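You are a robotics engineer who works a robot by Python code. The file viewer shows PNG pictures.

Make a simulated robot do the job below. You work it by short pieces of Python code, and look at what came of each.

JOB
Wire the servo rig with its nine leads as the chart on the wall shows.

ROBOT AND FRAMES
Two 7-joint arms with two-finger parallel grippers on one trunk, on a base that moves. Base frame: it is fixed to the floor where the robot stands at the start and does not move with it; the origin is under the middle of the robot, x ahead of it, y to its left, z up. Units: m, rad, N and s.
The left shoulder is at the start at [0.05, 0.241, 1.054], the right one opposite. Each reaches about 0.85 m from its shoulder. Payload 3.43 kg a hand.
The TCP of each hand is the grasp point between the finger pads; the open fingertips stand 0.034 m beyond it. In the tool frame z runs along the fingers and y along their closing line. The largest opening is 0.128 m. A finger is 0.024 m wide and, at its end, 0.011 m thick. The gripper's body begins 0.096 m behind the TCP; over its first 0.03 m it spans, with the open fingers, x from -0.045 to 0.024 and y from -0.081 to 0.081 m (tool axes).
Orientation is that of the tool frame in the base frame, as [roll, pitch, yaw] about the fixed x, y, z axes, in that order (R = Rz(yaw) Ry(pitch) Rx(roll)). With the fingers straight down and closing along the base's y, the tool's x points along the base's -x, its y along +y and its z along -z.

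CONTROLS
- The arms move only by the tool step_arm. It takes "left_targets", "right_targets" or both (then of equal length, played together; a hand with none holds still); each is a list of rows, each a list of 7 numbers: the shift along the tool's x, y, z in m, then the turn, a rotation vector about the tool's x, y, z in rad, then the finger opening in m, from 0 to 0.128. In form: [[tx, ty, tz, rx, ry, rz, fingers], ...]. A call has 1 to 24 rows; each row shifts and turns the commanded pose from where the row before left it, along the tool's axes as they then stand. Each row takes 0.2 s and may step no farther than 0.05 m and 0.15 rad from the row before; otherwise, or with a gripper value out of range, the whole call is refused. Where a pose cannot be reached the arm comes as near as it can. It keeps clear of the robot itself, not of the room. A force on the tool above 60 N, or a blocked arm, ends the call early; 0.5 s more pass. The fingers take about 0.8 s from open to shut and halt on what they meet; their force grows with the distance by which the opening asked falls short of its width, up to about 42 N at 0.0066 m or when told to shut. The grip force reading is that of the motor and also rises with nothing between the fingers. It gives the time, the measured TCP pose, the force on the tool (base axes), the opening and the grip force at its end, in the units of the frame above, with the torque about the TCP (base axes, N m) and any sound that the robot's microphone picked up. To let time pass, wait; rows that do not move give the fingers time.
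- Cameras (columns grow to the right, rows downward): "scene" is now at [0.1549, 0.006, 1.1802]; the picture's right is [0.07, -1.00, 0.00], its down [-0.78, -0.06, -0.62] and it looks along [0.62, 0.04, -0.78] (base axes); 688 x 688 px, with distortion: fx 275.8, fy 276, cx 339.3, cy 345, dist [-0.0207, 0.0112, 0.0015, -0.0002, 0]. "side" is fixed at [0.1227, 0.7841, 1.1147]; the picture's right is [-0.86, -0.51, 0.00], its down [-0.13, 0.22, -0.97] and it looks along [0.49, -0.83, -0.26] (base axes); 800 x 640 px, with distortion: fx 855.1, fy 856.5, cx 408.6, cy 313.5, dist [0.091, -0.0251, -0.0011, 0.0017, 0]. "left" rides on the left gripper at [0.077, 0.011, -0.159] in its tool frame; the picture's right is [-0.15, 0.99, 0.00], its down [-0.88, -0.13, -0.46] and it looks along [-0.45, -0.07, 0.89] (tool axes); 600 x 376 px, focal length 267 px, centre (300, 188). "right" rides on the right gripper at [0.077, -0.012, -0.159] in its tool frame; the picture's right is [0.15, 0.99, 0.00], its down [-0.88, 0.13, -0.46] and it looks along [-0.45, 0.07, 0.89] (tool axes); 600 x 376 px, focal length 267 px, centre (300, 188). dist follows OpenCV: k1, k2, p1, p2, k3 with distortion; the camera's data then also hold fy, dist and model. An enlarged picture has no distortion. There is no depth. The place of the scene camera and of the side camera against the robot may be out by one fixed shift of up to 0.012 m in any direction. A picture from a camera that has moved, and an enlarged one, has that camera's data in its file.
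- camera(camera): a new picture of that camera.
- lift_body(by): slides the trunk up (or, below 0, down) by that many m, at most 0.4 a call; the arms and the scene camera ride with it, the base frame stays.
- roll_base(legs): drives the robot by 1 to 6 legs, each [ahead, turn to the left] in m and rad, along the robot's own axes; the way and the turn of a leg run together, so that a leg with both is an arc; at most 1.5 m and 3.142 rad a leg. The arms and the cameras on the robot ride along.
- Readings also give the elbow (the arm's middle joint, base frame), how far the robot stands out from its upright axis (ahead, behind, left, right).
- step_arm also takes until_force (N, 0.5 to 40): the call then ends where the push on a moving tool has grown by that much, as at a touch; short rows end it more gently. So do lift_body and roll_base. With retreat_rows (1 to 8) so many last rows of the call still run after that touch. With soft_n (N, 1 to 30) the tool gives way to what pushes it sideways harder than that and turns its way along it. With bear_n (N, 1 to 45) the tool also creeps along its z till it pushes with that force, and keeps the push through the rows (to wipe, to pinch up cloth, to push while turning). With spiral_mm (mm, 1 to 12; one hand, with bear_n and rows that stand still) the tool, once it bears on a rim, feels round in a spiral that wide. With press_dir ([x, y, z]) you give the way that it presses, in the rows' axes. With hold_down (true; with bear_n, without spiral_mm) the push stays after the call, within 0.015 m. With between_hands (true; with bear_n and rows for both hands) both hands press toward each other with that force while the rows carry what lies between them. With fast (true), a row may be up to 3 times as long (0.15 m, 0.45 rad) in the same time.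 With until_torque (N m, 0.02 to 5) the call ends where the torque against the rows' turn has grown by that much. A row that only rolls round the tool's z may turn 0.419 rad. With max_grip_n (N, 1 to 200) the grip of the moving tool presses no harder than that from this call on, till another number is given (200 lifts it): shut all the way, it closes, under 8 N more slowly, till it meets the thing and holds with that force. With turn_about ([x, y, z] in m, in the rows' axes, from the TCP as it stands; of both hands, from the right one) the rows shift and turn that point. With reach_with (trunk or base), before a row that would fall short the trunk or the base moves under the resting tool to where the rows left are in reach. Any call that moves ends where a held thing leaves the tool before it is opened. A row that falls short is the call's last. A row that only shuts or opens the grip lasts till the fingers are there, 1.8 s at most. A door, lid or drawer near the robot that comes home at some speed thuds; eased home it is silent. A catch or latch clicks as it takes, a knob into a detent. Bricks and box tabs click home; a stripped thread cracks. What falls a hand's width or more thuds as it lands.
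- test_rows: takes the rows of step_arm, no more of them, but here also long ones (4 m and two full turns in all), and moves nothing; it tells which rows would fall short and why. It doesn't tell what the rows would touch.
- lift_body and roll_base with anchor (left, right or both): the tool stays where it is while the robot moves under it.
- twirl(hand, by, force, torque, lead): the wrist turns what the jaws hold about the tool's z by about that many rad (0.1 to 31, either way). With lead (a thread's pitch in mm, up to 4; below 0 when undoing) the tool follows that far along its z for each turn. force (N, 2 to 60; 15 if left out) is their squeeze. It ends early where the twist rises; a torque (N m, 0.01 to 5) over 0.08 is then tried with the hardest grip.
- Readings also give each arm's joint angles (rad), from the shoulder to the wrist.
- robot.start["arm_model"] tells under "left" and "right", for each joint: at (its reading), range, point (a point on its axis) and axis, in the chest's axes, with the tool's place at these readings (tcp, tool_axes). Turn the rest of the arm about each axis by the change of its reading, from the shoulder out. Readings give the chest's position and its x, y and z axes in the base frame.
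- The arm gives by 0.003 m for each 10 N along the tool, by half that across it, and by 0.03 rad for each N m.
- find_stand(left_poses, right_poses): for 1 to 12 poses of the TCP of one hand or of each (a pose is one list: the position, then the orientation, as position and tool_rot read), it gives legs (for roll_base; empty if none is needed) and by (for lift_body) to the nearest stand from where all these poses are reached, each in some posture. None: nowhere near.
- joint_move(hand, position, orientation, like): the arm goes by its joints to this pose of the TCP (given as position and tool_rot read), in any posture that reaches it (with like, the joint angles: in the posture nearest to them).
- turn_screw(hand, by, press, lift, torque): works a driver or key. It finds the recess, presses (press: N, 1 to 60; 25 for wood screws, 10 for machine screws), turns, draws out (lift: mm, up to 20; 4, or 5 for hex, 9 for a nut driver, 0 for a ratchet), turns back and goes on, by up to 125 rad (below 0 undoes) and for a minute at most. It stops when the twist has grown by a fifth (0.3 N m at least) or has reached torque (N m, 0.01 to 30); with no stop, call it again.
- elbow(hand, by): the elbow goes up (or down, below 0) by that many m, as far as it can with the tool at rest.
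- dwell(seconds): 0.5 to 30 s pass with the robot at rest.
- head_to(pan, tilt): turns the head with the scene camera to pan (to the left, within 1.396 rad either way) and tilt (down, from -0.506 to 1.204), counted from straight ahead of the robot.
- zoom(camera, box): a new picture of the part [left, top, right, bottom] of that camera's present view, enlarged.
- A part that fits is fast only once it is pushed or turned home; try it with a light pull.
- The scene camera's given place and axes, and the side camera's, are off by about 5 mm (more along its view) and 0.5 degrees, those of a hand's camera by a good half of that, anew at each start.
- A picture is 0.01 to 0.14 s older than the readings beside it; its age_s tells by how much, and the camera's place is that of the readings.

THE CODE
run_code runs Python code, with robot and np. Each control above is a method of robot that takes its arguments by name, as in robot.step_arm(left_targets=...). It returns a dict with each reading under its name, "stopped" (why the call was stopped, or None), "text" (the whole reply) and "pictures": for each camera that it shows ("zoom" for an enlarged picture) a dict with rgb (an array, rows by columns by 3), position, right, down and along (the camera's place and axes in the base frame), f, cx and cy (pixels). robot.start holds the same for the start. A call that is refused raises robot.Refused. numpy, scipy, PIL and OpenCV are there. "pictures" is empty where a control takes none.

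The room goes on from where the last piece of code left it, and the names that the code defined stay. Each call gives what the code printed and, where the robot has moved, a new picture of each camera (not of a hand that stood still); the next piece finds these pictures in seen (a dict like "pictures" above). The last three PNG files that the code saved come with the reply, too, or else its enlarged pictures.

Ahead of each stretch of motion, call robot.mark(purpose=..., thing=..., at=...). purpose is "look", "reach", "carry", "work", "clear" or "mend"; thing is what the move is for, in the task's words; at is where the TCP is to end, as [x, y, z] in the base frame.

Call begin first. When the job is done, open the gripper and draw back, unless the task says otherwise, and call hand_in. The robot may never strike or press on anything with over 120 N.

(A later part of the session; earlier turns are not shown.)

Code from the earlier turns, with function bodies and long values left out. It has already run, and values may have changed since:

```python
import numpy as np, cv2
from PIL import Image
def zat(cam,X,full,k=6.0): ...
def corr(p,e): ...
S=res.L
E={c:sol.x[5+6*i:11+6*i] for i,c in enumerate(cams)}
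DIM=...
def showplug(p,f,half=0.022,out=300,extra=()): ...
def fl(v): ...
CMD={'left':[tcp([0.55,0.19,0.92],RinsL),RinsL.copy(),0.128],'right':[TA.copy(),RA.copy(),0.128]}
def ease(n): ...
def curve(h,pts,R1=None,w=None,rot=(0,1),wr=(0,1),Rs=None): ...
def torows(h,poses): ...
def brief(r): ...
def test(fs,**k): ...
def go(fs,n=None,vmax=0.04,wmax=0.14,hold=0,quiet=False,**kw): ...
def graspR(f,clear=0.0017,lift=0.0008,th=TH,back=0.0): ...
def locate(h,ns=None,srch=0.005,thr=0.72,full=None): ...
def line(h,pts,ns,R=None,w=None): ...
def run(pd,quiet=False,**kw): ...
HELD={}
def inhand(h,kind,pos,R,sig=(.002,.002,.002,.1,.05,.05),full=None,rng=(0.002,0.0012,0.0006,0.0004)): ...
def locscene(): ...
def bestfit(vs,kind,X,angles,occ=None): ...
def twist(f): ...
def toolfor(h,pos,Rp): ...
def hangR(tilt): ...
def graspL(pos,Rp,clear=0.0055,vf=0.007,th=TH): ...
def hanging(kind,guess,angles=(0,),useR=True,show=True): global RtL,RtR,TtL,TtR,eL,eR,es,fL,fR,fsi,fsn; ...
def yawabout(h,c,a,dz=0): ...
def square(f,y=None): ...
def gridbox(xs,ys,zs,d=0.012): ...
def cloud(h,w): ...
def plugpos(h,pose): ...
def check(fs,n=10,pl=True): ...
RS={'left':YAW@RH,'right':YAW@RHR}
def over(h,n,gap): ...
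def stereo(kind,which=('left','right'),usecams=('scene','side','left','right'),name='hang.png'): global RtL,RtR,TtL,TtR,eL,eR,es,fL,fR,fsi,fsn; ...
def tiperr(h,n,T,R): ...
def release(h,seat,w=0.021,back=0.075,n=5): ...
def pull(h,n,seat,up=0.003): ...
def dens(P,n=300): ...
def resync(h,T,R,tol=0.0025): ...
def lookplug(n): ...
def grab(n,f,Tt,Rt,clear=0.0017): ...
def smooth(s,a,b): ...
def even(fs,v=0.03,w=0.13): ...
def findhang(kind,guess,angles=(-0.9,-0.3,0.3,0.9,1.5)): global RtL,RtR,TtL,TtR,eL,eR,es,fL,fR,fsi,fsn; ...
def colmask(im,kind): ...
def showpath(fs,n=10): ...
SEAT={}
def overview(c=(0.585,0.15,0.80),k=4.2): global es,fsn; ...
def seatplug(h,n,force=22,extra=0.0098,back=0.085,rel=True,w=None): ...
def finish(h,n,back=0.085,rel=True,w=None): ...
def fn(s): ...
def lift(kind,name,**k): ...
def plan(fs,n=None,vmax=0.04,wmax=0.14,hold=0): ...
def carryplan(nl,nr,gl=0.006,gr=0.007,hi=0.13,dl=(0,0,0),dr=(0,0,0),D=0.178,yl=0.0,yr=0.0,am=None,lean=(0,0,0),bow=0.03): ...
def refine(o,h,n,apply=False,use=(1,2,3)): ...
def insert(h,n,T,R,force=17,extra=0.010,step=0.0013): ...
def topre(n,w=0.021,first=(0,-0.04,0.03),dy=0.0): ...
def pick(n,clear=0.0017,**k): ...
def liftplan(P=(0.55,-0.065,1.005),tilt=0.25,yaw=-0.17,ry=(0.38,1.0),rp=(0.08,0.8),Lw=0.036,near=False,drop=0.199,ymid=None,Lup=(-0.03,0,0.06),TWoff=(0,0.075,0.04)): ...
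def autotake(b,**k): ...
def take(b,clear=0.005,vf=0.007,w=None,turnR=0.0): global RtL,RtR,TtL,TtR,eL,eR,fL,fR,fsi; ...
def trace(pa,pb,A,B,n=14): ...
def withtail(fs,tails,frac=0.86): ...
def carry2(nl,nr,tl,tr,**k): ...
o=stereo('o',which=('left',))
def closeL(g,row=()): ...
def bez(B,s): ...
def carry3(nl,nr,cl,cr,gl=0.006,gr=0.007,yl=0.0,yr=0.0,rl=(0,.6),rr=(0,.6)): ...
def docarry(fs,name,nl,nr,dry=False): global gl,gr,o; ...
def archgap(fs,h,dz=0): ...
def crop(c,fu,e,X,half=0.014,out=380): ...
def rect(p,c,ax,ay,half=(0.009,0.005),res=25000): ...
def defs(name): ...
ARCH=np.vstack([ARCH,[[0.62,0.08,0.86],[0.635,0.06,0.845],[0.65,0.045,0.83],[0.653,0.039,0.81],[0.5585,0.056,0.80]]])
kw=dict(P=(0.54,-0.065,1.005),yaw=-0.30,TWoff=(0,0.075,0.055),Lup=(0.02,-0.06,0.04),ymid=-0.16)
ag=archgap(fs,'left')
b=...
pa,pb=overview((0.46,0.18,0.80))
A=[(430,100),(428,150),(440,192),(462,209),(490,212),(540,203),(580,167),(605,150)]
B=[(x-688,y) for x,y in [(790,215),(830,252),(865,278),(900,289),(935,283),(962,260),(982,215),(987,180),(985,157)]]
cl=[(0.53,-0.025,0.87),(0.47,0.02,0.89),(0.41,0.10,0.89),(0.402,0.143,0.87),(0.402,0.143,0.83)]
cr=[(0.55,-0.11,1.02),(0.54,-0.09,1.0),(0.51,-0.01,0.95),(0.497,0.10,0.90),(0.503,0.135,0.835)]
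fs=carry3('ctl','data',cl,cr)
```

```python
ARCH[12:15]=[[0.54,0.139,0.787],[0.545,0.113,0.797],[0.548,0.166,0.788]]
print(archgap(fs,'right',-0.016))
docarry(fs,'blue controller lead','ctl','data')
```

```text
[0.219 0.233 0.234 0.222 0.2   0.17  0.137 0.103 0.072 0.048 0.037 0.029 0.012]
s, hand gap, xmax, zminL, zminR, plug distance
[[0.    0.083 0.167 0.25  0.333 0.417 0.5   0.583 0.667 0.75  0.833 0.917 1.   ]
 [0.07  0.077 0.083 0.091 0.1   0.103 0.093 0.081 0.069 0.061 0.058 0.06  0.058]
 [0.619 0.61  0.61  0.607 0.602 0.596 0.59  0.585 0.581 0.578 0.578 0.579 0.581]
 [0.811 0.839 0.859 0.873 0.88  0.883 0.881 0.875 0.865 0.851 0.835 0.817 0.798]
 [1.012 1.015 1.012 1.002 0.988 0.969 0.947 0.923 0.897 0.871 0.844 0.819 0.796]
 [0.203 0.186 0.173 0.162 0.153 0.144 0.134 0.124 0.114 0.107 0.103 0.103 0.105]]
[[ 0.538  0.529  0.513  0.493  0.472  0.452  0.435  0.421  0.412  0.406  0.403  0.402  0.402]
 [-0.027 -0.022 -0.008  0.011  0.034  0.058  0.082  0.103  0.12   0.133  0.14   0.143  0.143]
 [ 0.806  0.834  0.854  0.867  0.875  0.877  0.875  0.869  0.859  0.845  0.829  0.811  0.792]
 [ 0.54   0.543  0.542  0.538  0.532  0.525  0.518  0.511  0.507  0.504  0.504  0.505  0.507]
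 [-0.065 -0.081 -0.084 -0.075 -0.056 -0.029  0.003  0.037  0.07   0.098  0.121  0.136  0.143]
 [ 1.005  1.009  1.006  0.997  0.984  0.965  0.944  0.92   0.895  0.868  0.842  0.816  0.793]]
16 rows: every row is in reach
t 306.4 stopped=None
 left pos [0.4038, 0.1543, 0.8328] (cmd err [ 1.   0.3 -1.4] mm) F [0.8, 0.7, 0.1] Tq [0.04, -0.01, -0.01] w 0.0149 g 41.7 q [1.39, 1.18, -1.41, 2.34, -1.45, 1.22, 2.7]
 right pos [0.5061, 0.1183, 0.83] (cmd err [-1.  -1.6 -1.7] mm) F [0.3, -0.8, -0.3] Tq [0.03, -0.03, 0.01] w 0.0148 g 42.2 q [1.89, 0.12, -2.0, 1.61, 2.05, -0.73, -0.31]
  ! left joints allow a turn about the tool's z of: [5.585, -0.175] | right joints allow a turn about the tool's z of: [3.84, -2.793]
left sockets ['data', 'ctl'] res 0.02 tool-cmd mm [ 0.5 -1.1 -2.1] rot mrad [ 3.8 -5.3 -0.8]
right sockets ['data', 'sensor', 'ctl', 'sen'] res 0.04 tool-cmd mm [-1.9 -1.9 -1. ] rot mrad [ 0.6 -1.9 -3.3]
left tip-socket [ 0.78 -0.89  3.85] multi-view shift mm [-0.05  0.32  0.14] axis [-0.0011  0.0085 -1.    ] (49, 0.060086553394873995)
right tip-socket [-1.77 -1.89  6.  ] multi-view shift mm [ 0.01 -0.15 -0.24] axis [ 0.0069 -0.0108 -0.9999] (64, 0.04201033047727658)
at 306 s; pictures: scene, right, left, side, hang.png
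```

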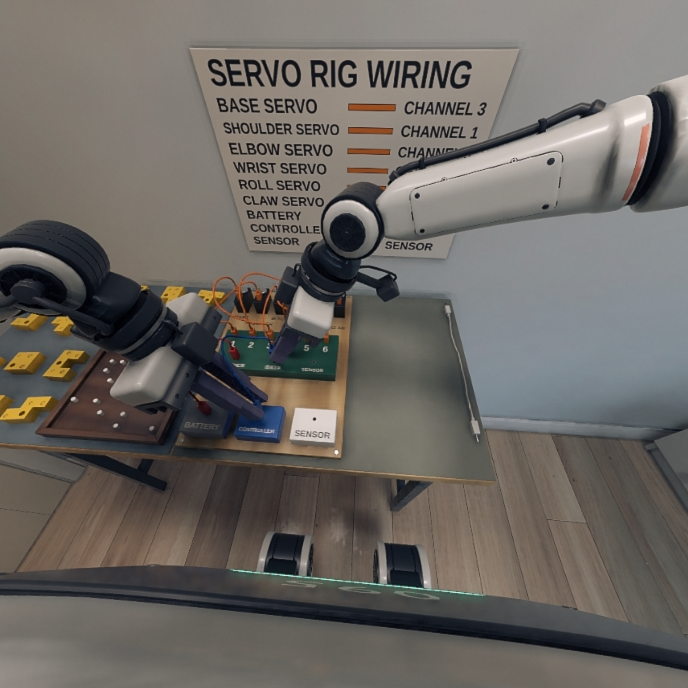

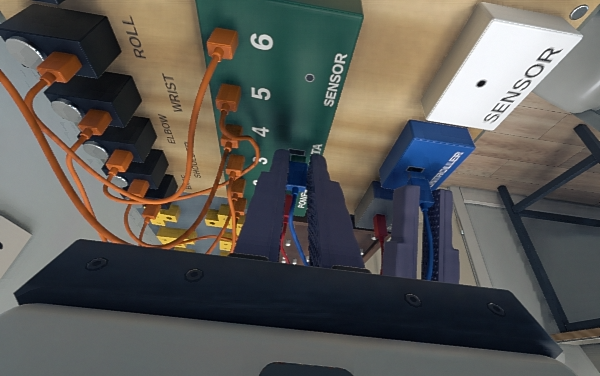

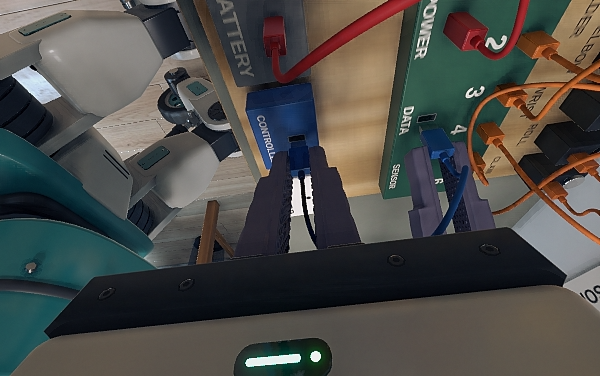

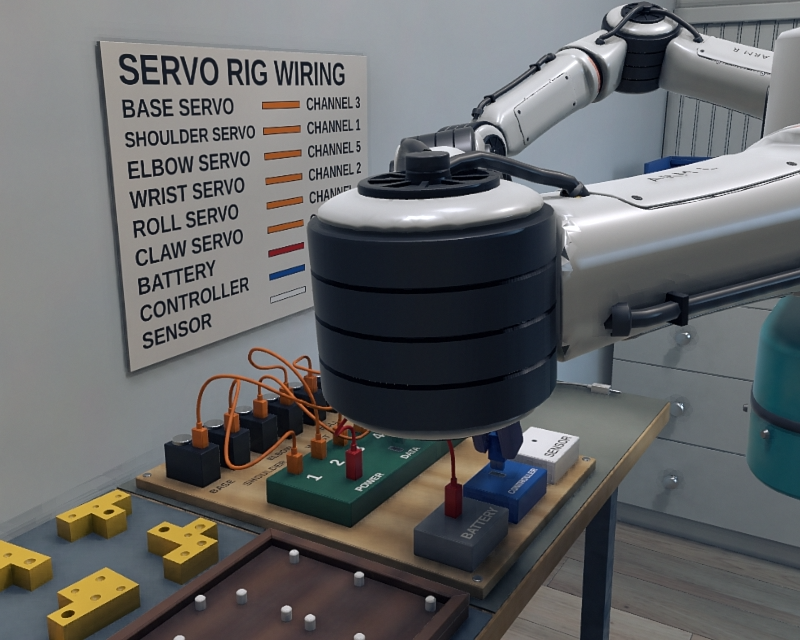

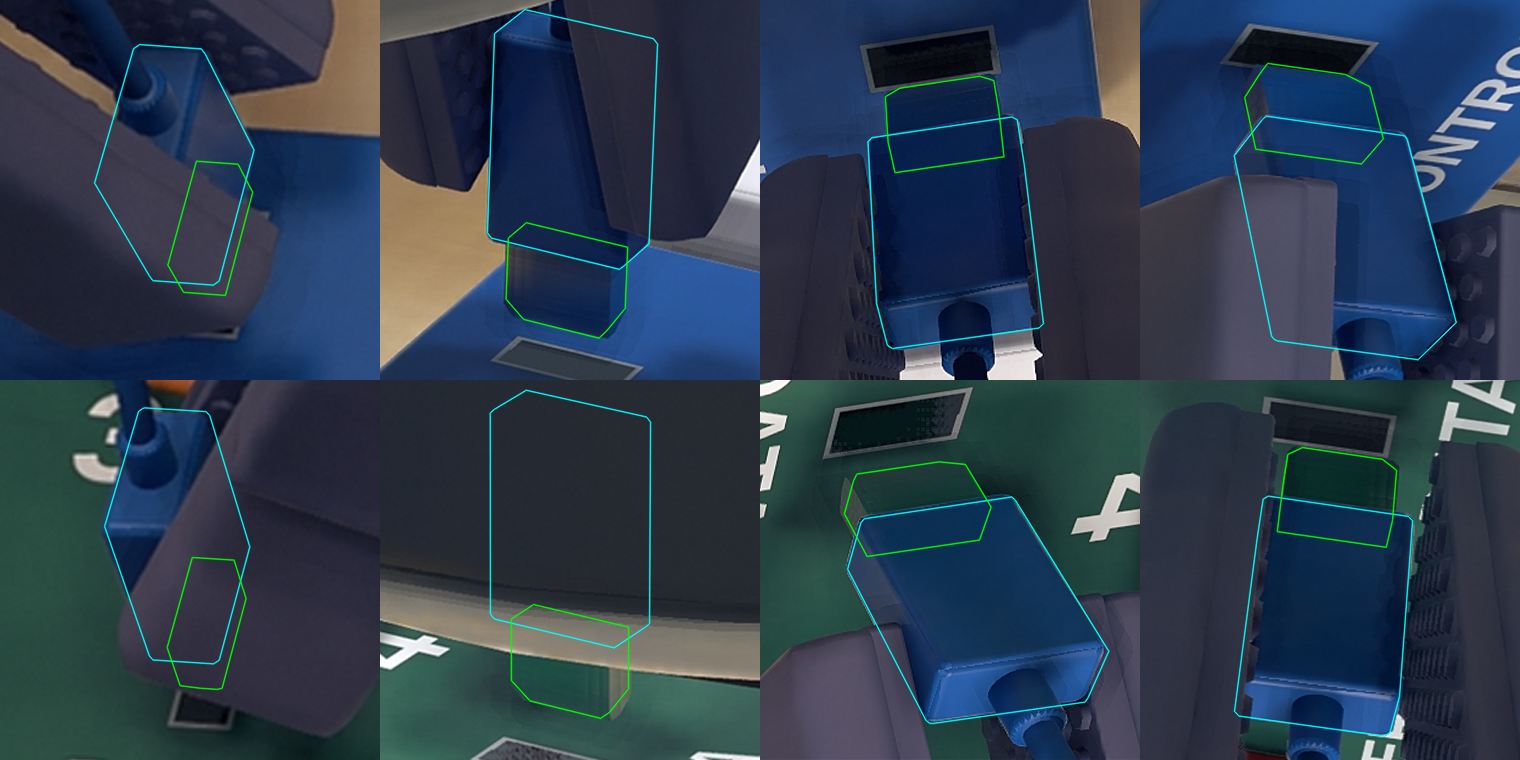

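```python
refine(o,'right','data',apply=True,use=(2,3))
ok=seatplug('left','ctl',back=0.12); print(ok)
pa,pb=overview((0.46,0.16,0.80))
```

```text
right tip-socket [-1.77 -1.89  6.  ] multi-view shift mm [ 0.01 -0.15 -0.24] axis [ 0.0069 -0.0108 -0.9999] (64, 0.04201033047727658)
left sockets ['data', 'ctl'] res 0.02 tool-cmd mm [ 0.5 -1.1 -2.1] rot mrad [ 3.8 -5.3 -0.7]
before [ 0.776  -0.8918  3.8456]
t 310.9 stopped=stopped in row 19 (left hand): the force on the tool changed by as much as was asked; the commanded pose now lies on the row's line, as far along as the tool got
 left pos [0.4046, 0.1551, 0.8166] (cmd err [2.6 0.2 5.5] mm) F [-0.8, 0.5, 2.3] Tq [-0.03, 0.05, -0.02] w 0.0149 g 41.9 q [1.35, 1.19, -1.42, 2.35, -1.49, 1.18, 2.69]
 right pos [0.5058, 0.1183, 0.8305] (cmd err [-1.3 -1.6 -1.2] mm) F [-0.4, -0.9, -0.5] Tq [-0.03, -0.01, 0.02] w 0.0148 g 42.0 q [1.89, 0.12, -2.0, 1.61, 2.05, -0.73, -0.31]
  ! left joints allow a turn about the tool's z of: [5.585, -0.175] | heard: snap | stopped in row 19 (left hand): the force on the tool changed by as much as was asked; the commanded pose now lies on the row's line, as far along as the tool got
left sockets ['data'] res 0.00 tool-cmd mm [-0.1 -0.1  8.7] rot mrad [-2.7 -9.6  2.1]
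pressed [-0.3695  0.6041 -8.3877] snap True
False
at 311 s; pictures: scene, left, side, hang.png
```

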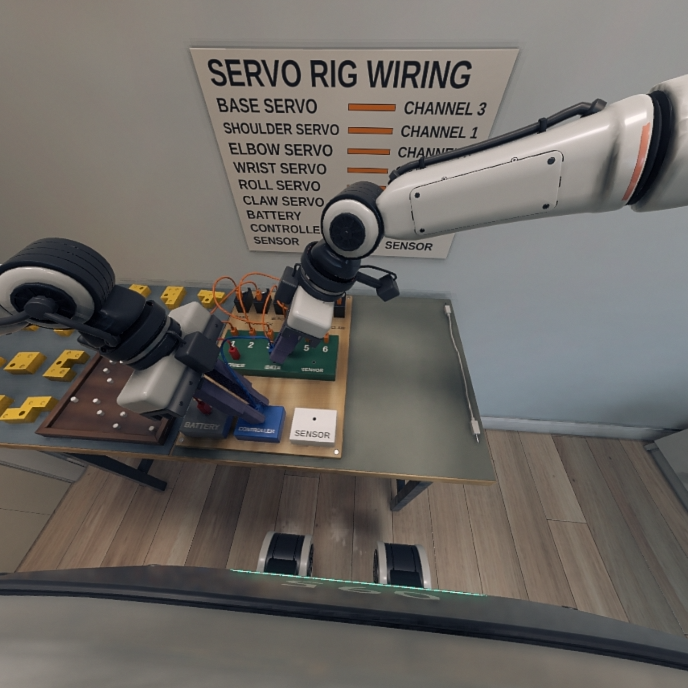

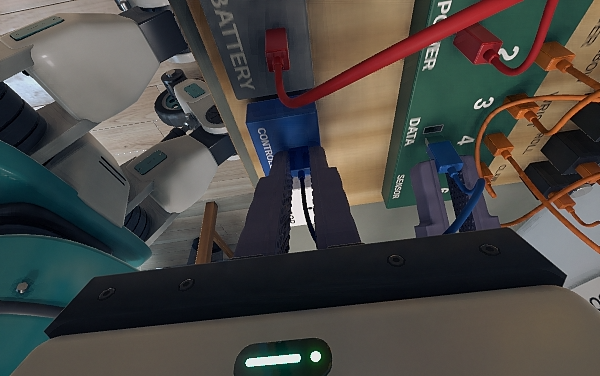

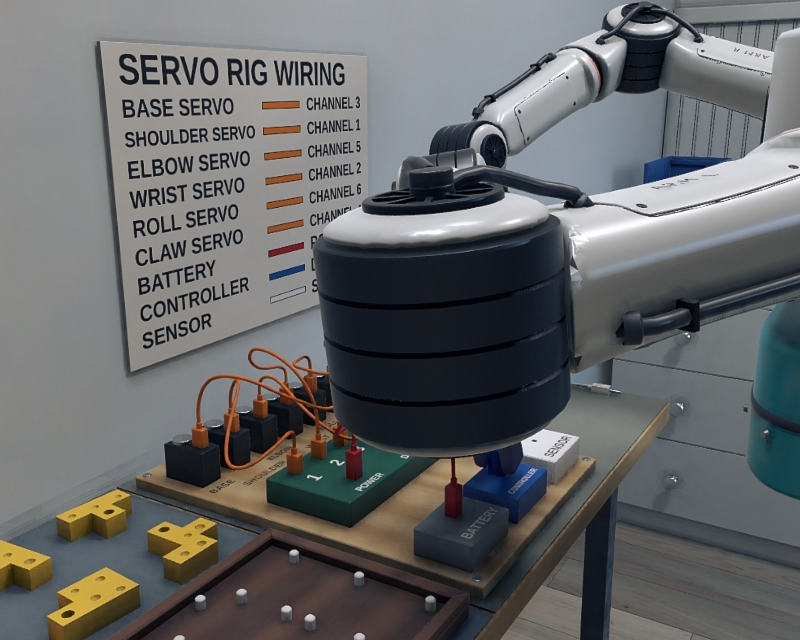

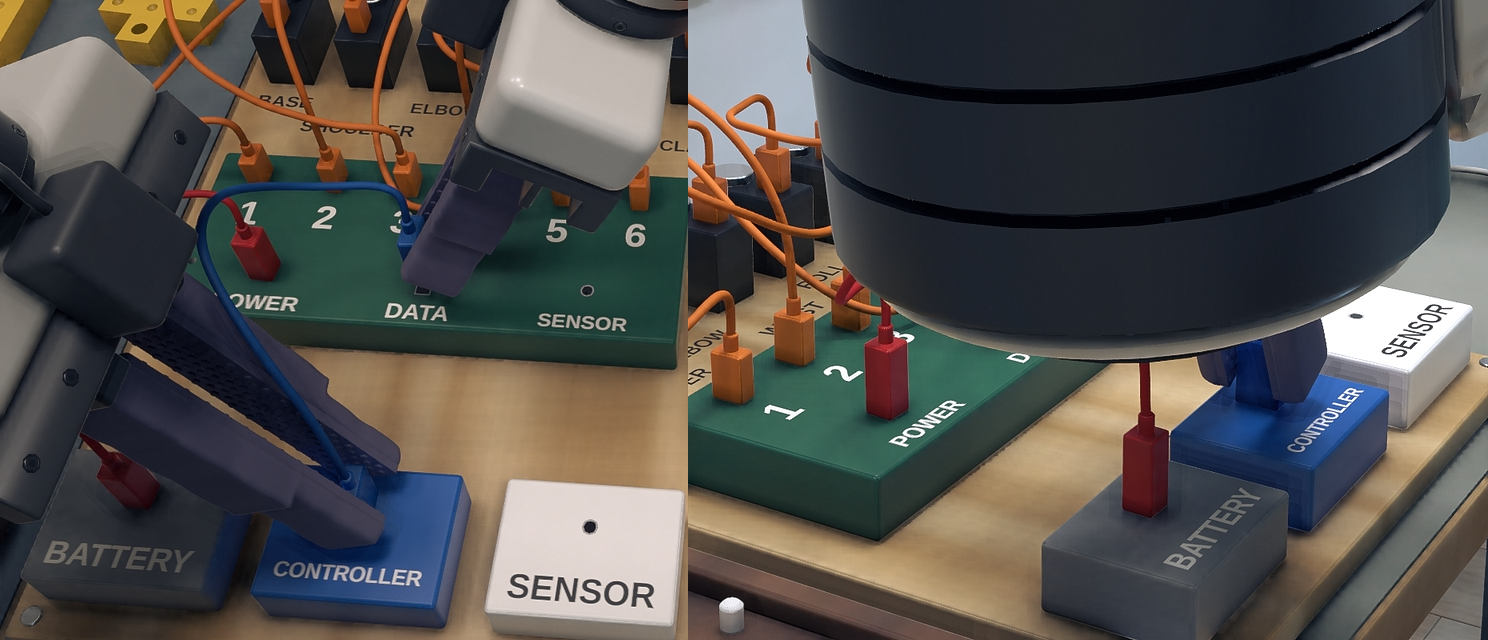

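```python
fsn,es=locscene(); fsi=robot.camera(camera='side')['pictures']['side']; fR,eR,TtR,RtR=locate('right'); fL,eL,TtL,RtL=locate('left')
fseat=dict(HELD['left'],pos=S['ctl'].copy(),R=RS['left'])
vs=[corr(zat(c,S['ctl'],corr(fu,e)),e) for c,fu,e in [('side',fsi,E['side']),('right',fR,eR),('left',fL,eL)]]
r1=np.hstack([crop(c,fu,e,S['ctl']+[0,0,.005],0.02,500) for c,fu,e in [('side',fsi,E['side']),('right',fR,eR),('left',fL,eL)]])
r2=np.hstack([showplug(p,fseat,0.02,500) for p in vs])
Image.fromarray(np.clip(np.vstack([r1,r2])*1.6,0,255).astype(np.uint8)).save('hang.png')
print(CMD['left'][0],SEAT['left'],tiperr('left','ctl',TtL,RtL)*1000)
```

```text
right sockets ['data', 'sensor', 'sen'] res 0.02 tool-cmd mm [-2.3 -1.8 -0.6] rot mrad [ 0.8 -1.6 -2.9]
left sockets ['data'] res 0.00 tool-cmd mm [-0.1 -0.1 -1. ] rot mrad [-2.7 -9.6  2.1]
[0.402  0.1549 0.8208] [0.402  0.1549 0.8209] [-0.3692  0.6043 -8.3877]
at 311 s; pictures: hang.png
```

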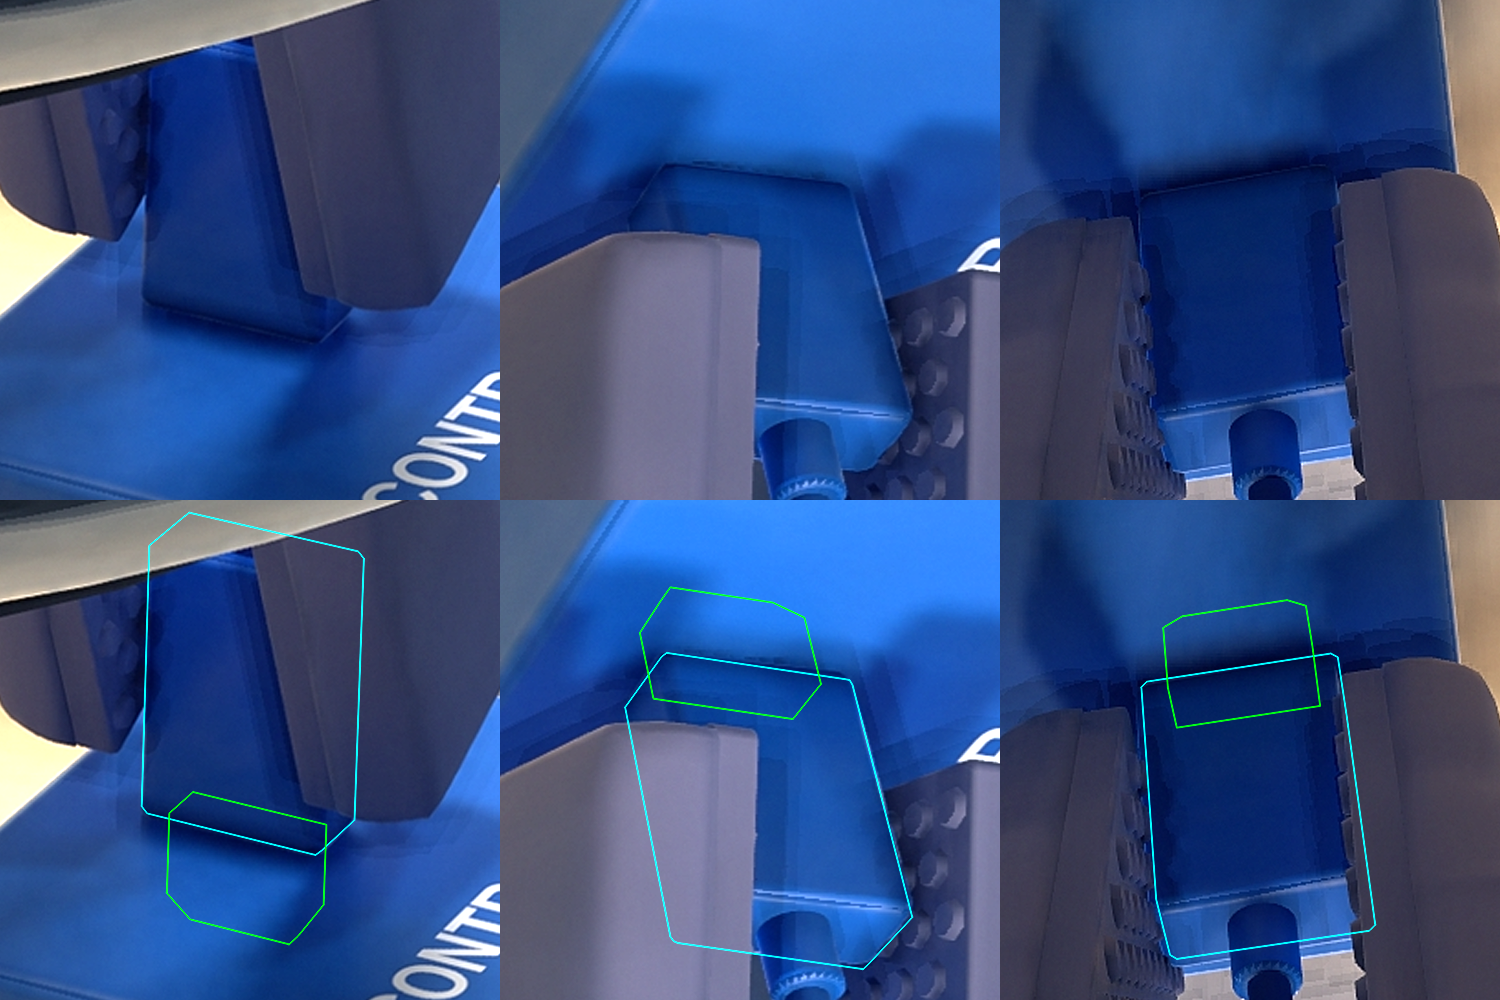

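```python
h='left'; robot.mark(purpose='work',thing='plug into CONTROLLER socket',at=fl(SEAT[h]))
r=run({h:line(h,[SEAT[h]-[0,0,0.0135]],[9])},until_force=34)
fsi=robot.camera(camera='side')['pictures']['side']; fR,eR,TtR,RtR=locate('right'); fL,eL,TtL,RtL=locate('left')
print(tiperr('left','ctl',TtL,RtL)*1000)
vs=[corr(zat(c,S['ctl'],corr(fu,e)),e) for c,fu,e in [('side',fsi,E['side']),('right',fR,eR),('left',fL,eL)]]
r1=np.hstack([crop(c,fu,e,S['ctl']+[0,0,.005],0.02,500) for c,fu,e in [('side',fsi,E['side']),('right',fR,eR),('left',fL,eL)]])
r2=np.hstack([showplug(p,fseat,0.02,500) for p in vs])
Image.fromarray(np.clip(np.vstack([r1,r2])*1.6,0,255).astype(np.uint8)).save('hang.png')
```

```text
t 312.9 stopped=None
 left pos [0.4047, 0.1553, 0.8163] (cmd err [2.7 0.4 8.9] mm) F [-2.4, 4.8, 33.3] Tq [-0.21, 0.16, -0.04] w 0.0149 g 41.9 q [1.34, 1.19, -1.42, 2.34, -1.49, 1.18, 2.68]
 right pos [0.5061, 0.1176, 0.8307] (cmd err [-1.  -2.3 -1. ] mm) F [0.3, 0.3, 0.4] Tq [0.0, 0.01, 0.0] w 0.0148 g 41.4 q [1.89, 0.12, -2.0, 1.61, 2.05, -0.72, -0.31]
  ! left joints allow a turn about the tool's z of: [5.585, -0.175]
right sockets ['data', 'sensor', 'sen'] res 0.05 tool-cmd mm [-3.2 -2.  -0.4] rot mrad [ 0.9 -3.6 -2.8]
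left sockets ['data'] res 0.00 tool-cmd mm [ 0.1 -0.1 11.8] rot mrad [-6.9 -9.3  1. ]
[-0.221   0.4869 -8.9995]
at 313 s; pictures: scene, side, hang.png
```

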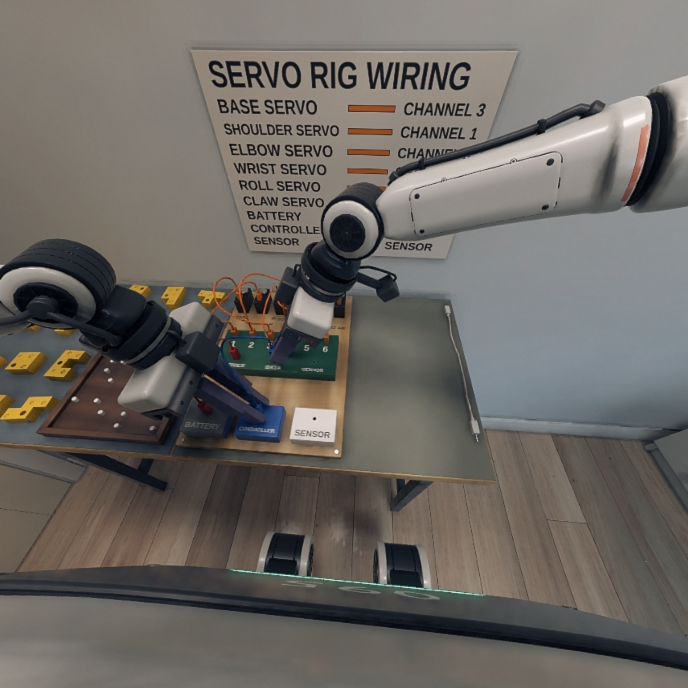

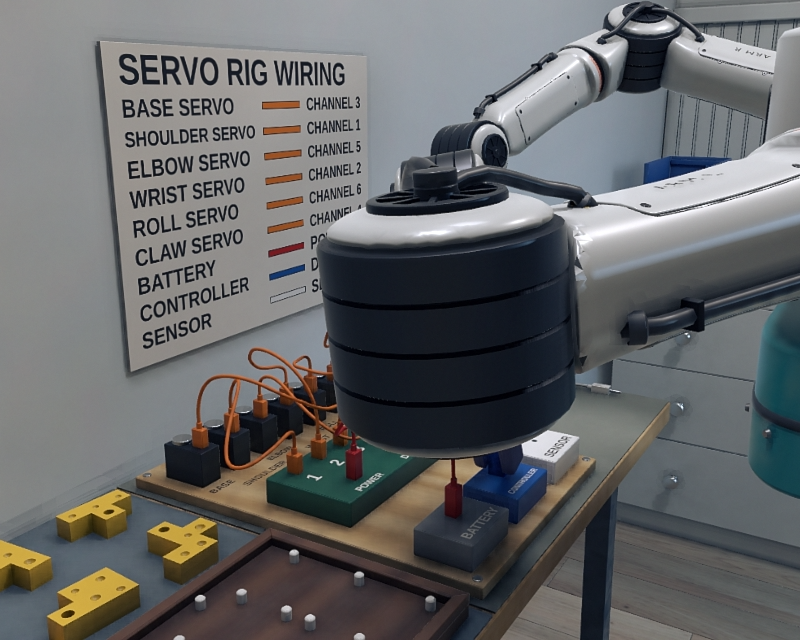

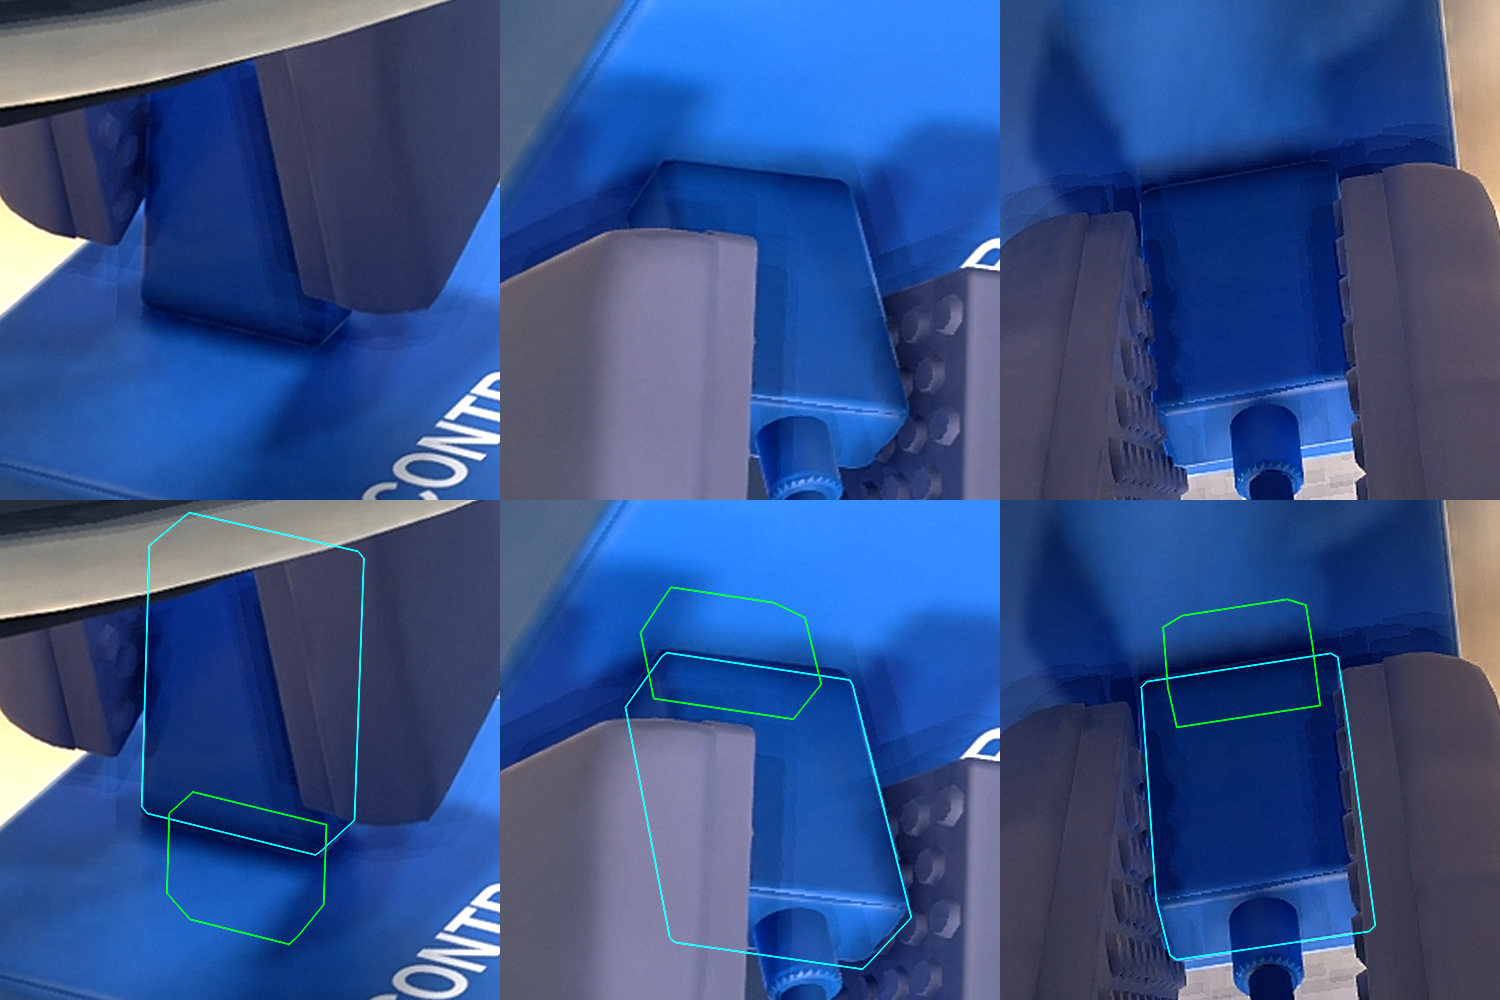

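```python
def pull2(h,n,seat,up=0.003,proud=0.0016):
    robot.mark(purpose='work',thing='light pull on the plug in the '+n+' socket',at=fl(seat+[0,0,up]))
    ps=line(h,[seat+[0,0,up]],[4]); r=run({h:ps+[ps[-1]]*2})
    _,_,T,R=locate(h); e=tiperr(h,n,T,R); print('after pull tip-socket',e*1000)
    return e[2]<-HELD[h]['d'][3]+proud
ok=pull2('left','ctl',SEAT['left'],0.003); print(ok)
if ok: run({'left':release('left',SEAT['left']+[0,0,0.001],w=0.024,back=0.12)},quiet=True)
pa,pb=overview((0.46,0.16,0.80))
```

```text
t 314.2 stopped=None
 left pos [0.4049, 0.1547, 0.8168] (cmd err [ 2.9 -0.2 -7.1] mm) F [2.5, -0.7, -5.3] Tq [-0.04, -0.08, 0.04] w 0.0149 g 42.3 q [1.34, 1.18, -1.41, 2.34, -1.49, 1.2, 2.7]
 right pos [0.5072, 0.1177, 0.8315] (cmd err [ 0.1 -2.2 -0.2] mm) F [0.1, 0.3, 0.9] Tq [0.0, 0.01, 0.04] w 0.0148 g 42.4 q [1.89, 0.12, -2.0, 1.61, 2.05, -0.73, -0.31]
  ! left_mean force: [2.64, -1.58, -5.47] | right_mean force: [0.18, 0.0, 0.17] | left joints allow a turn about the tool's z of: [5.585, -0.175]
left sockets ['data'] res 0.00 tool-cmd mm [ 0.  -0.4 -4.1] rot mrad [ 7.  -4.7  2.3]
after pull tip-socket [-0.4699  0.8072 -8.4898]
True
at 316 s; pictures: scene, left, side, hang.png
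```

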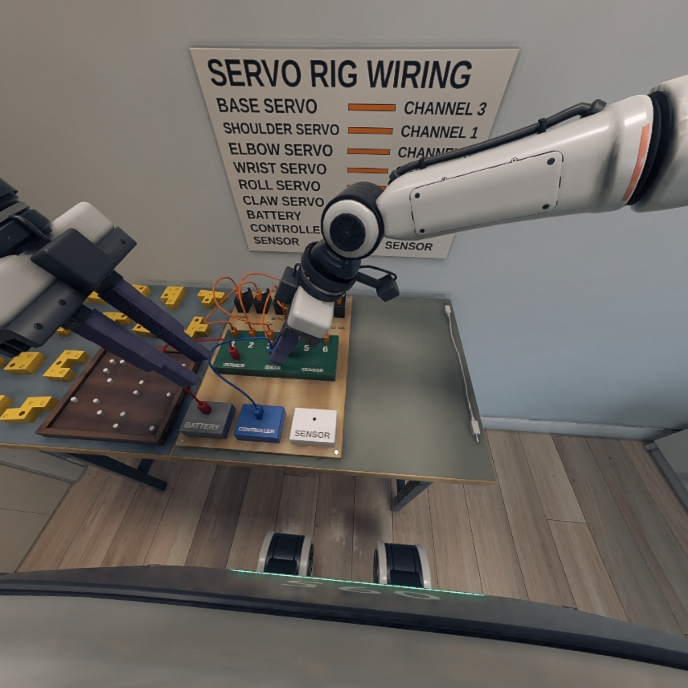

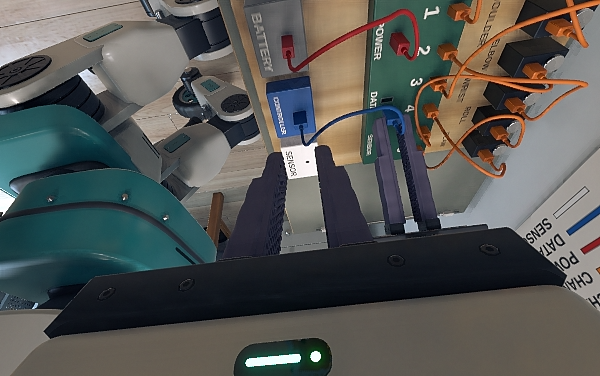

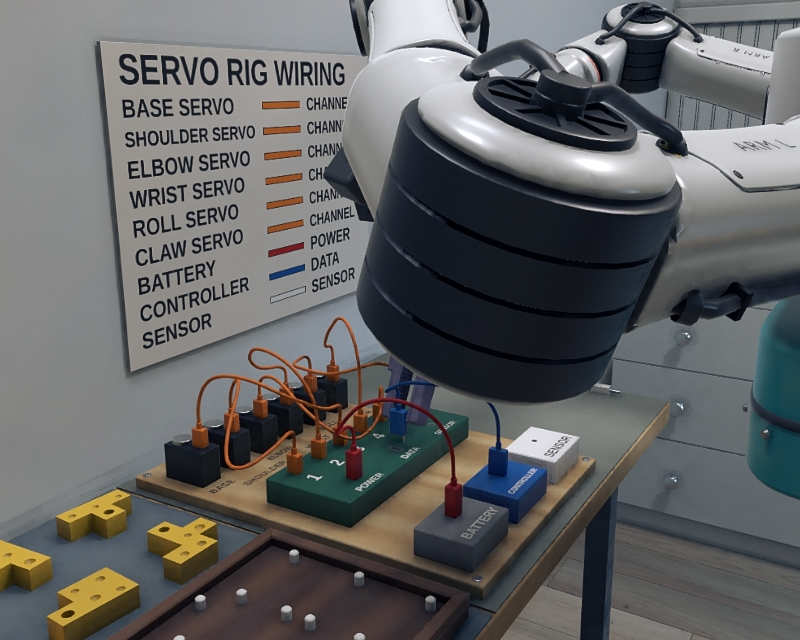

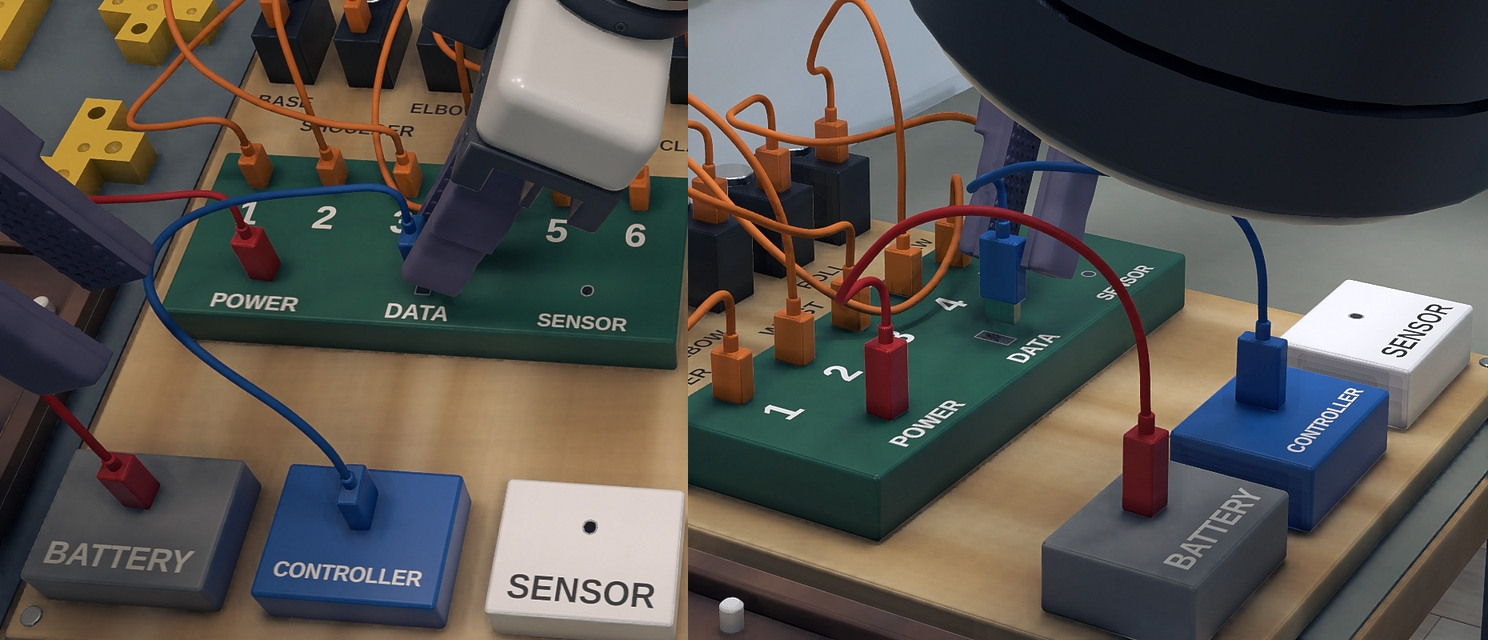

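```python
def seat2(h,n,force=30,extra=0.0115,proud=0.0016,back=0.11,w=None,up=0.003):
    _,_,T,R=locate(h); e=tiperr(h,n,T,R); print('before',e*1000)
    if np.hypot(e[0],e[1])>0.004: print('too far off'); return False
    r,seat=insert(h,n,T,R,force=force,extra=extra); snap='snap' in r['text'] or 'click' in r['text']
    _,_,T,R=locate(h); e=tiperr(h,n,T,R); print('pressed',e*1000,'snap',snap); SEAT[h]=seat; L=HELD[h]['d'][3]
    if r['stopped']: CMD[h][0]=seat+[0,0,e[2]+L-r[h+'_force'][2]*0.0005]
    if not snap or e[2]>-L+proud: return False
    dz=max(0,e[2]+L)
    if not pull2(h,n,seat,0.0022+dz,proud): return False
    run({h:release(h,seat+[0,0,dz],w=w or HELD[h]['d'][1]+0.008,back=back)},quiet=True); return True
ok=seat2('right','data'); print(ok)
pa,pb=overview((0.46,0.14,0.80))
```

```text
right sockets ['data', 'sensor', 'sen'] res 0.03 tool-cmd mm [-2.  -2.  -0.8] rot mrad [ 0.7 -2.2 -3.7]
before [-1.8062 -2.1101  5.9748]
t 320.7 stopped=None
 left pos [0.4004, 0.2045, 0.9346] (cmd err [-1.6 -1.4 -2.4] mm) F [-0.3, -0.3, -0.4] Tq [-0.04, 0.05, -0.03] w 0.0239 g 0.0 q [1.55, 1.3, -1.19, 2.27, -1.11, 1.48, 2.6]
 right pos [0.5085, 0.1206, 0.8148] (cmd err [-0.4 -1.4 10.1] mm) F [-0.8, -5.1, 20.8] Tq [0.22, 0.08, 0.03] w 0.0148 g 41.9 q [1.84, 0.12, -2.01, 1.6, 2.01, -0.69, -0.31]
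  ! right joints allow a turn about the tool's z of: [3.84, -2.793] | heard: snap
right sockets ['sensor', 'sen'] res 0.01 tool-cmd mm [-1.7 -2.8 10.1] rot mrad [16.7 -6.2 -4.3]
pressed [ 0.5084 -0.0363 -9.7206] snap True
t 322.0 stopped=None
 left pos [0.4017, 0.2053, 0.9327] (cmd err [-0.3 -0.6 -4.3] mm) F [1.1, -0.1, -0.6] Tq [0.0, -0.01, 0.0] w 0.0239 g 0.1 q [1.55, 1.3, -1.19, 2.27, -1.11, 1.48, 2.6]
 right pos [0.508, 0.1205, 0.8149] (cmd err [-0.9 -1.5 -3.5] mm) F [0.8, 1.4, -5.1] Tq [-0.06, 0.0, 0.02] w 0.0148 g 42.2 q [1.85, 0.11, -2.0, 1.59, 2.01, -0.72, -0.3]
  ! left_mean force: [-0.18, 0.32, -0.14] | right_mean force: [0.31, 1.36, -3.72] | right joints allow a turn about the tool's z of: [3.84, -2.793]
right sockets ['sensor', 'sen'] res 0.01 tool-cmd mm [-1.5 -2.  -3. ] rot mrad [-1.7 -1.4 -3.1]
after pull tip-socket [ 0.4398 -0.1416 -9.5243]
True
at 324 s; pictures: scene, right, side, hang.png
```

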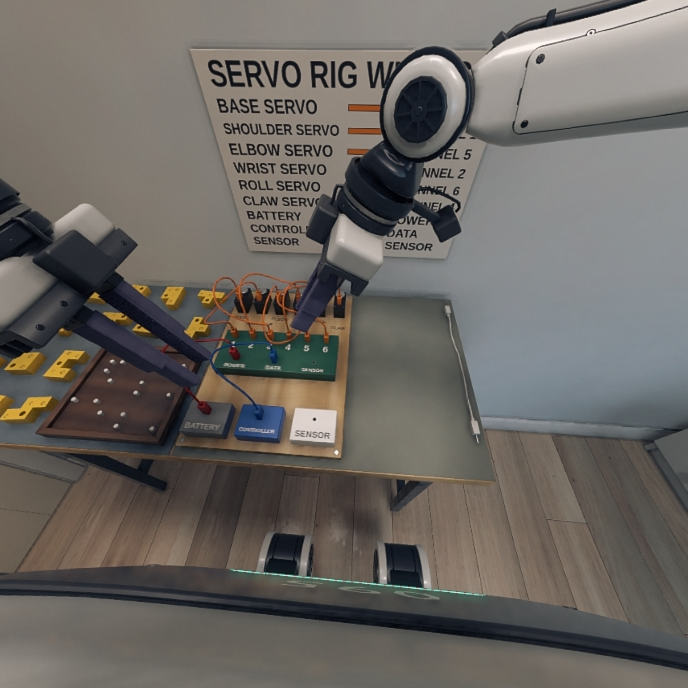

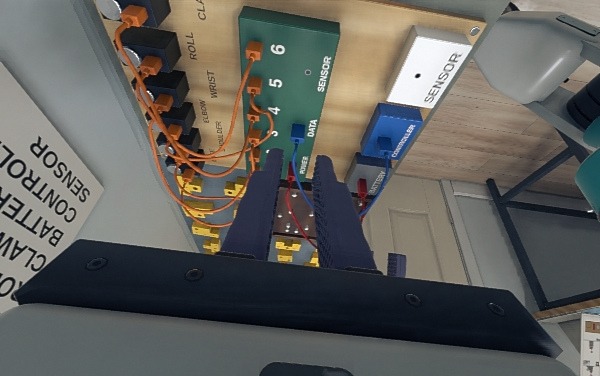

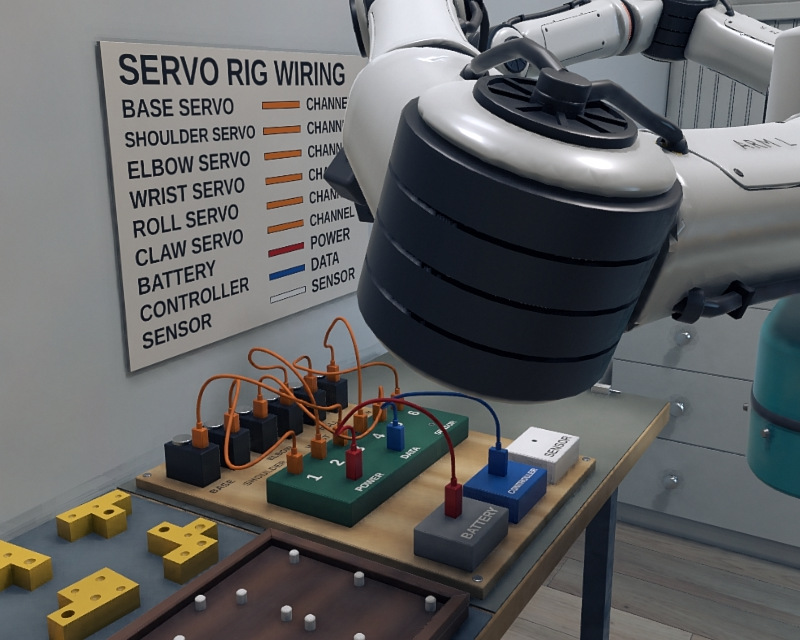

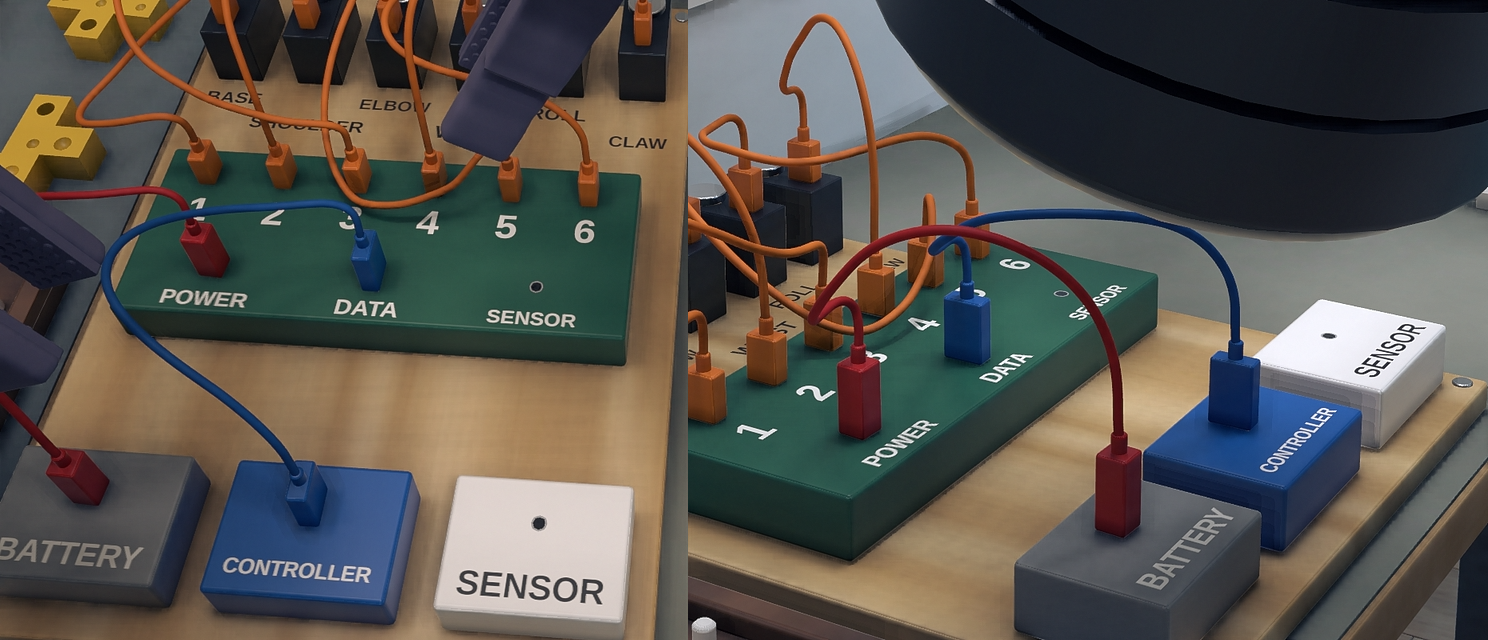

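```python
fsn,es=locscene(); fsi=robot.camera(camera='side')['pictures']['side']; fR,eR,TtR,RtR=locate('right'); fL,eL,TtL,RtL=locate('left')
CS=[('side',fsi,E['side']),('right',fR,eR),('left',fL,eL),('scene',fsn,es)]
rows=[]
for n,k in (('ctl','b'),('data','b'),('batt','r'),('power','r')):
    fz=dict(kind=k,d=np.array(DIM[k]),pos=S[n].copy(),R=RS['left'])
    vs=[corr(zat(c,S[n]+[0,0,.01],corr(fu,e)),e) for c,fu,e in CS]
    rows.append(np.hstack([crop('side',fsi,E['side'],S[n]+[0,0,.011],0.02,380)]+[showplug(p,fz,0.022,380) for p in vs[:3]]))
Image.fromarray(np.clip(np.vstack(rows[:2])*1.5,0,255).astype(np.uint8)).save('hang.png')
Image.fromarray(np.clip(np.vstack(rows[2:])*1.5,0,255).astype(np.uint8)).save('tips.png')
```

```text
right sockets ['sensor', 'sen'] res 0.01 tool-cmd mm [-2.2 -2.5 -0.4] rot mrad [-2.9 -0.7 -2.9]
left sockets ['sensor', 'sen'] res 0.02 tool-cmd mm [-0.8 -2.  -2.9] rot mrad [ 6.9 -3.9  2.1]
at 324 s; pictures: hang.png, tips.png
```

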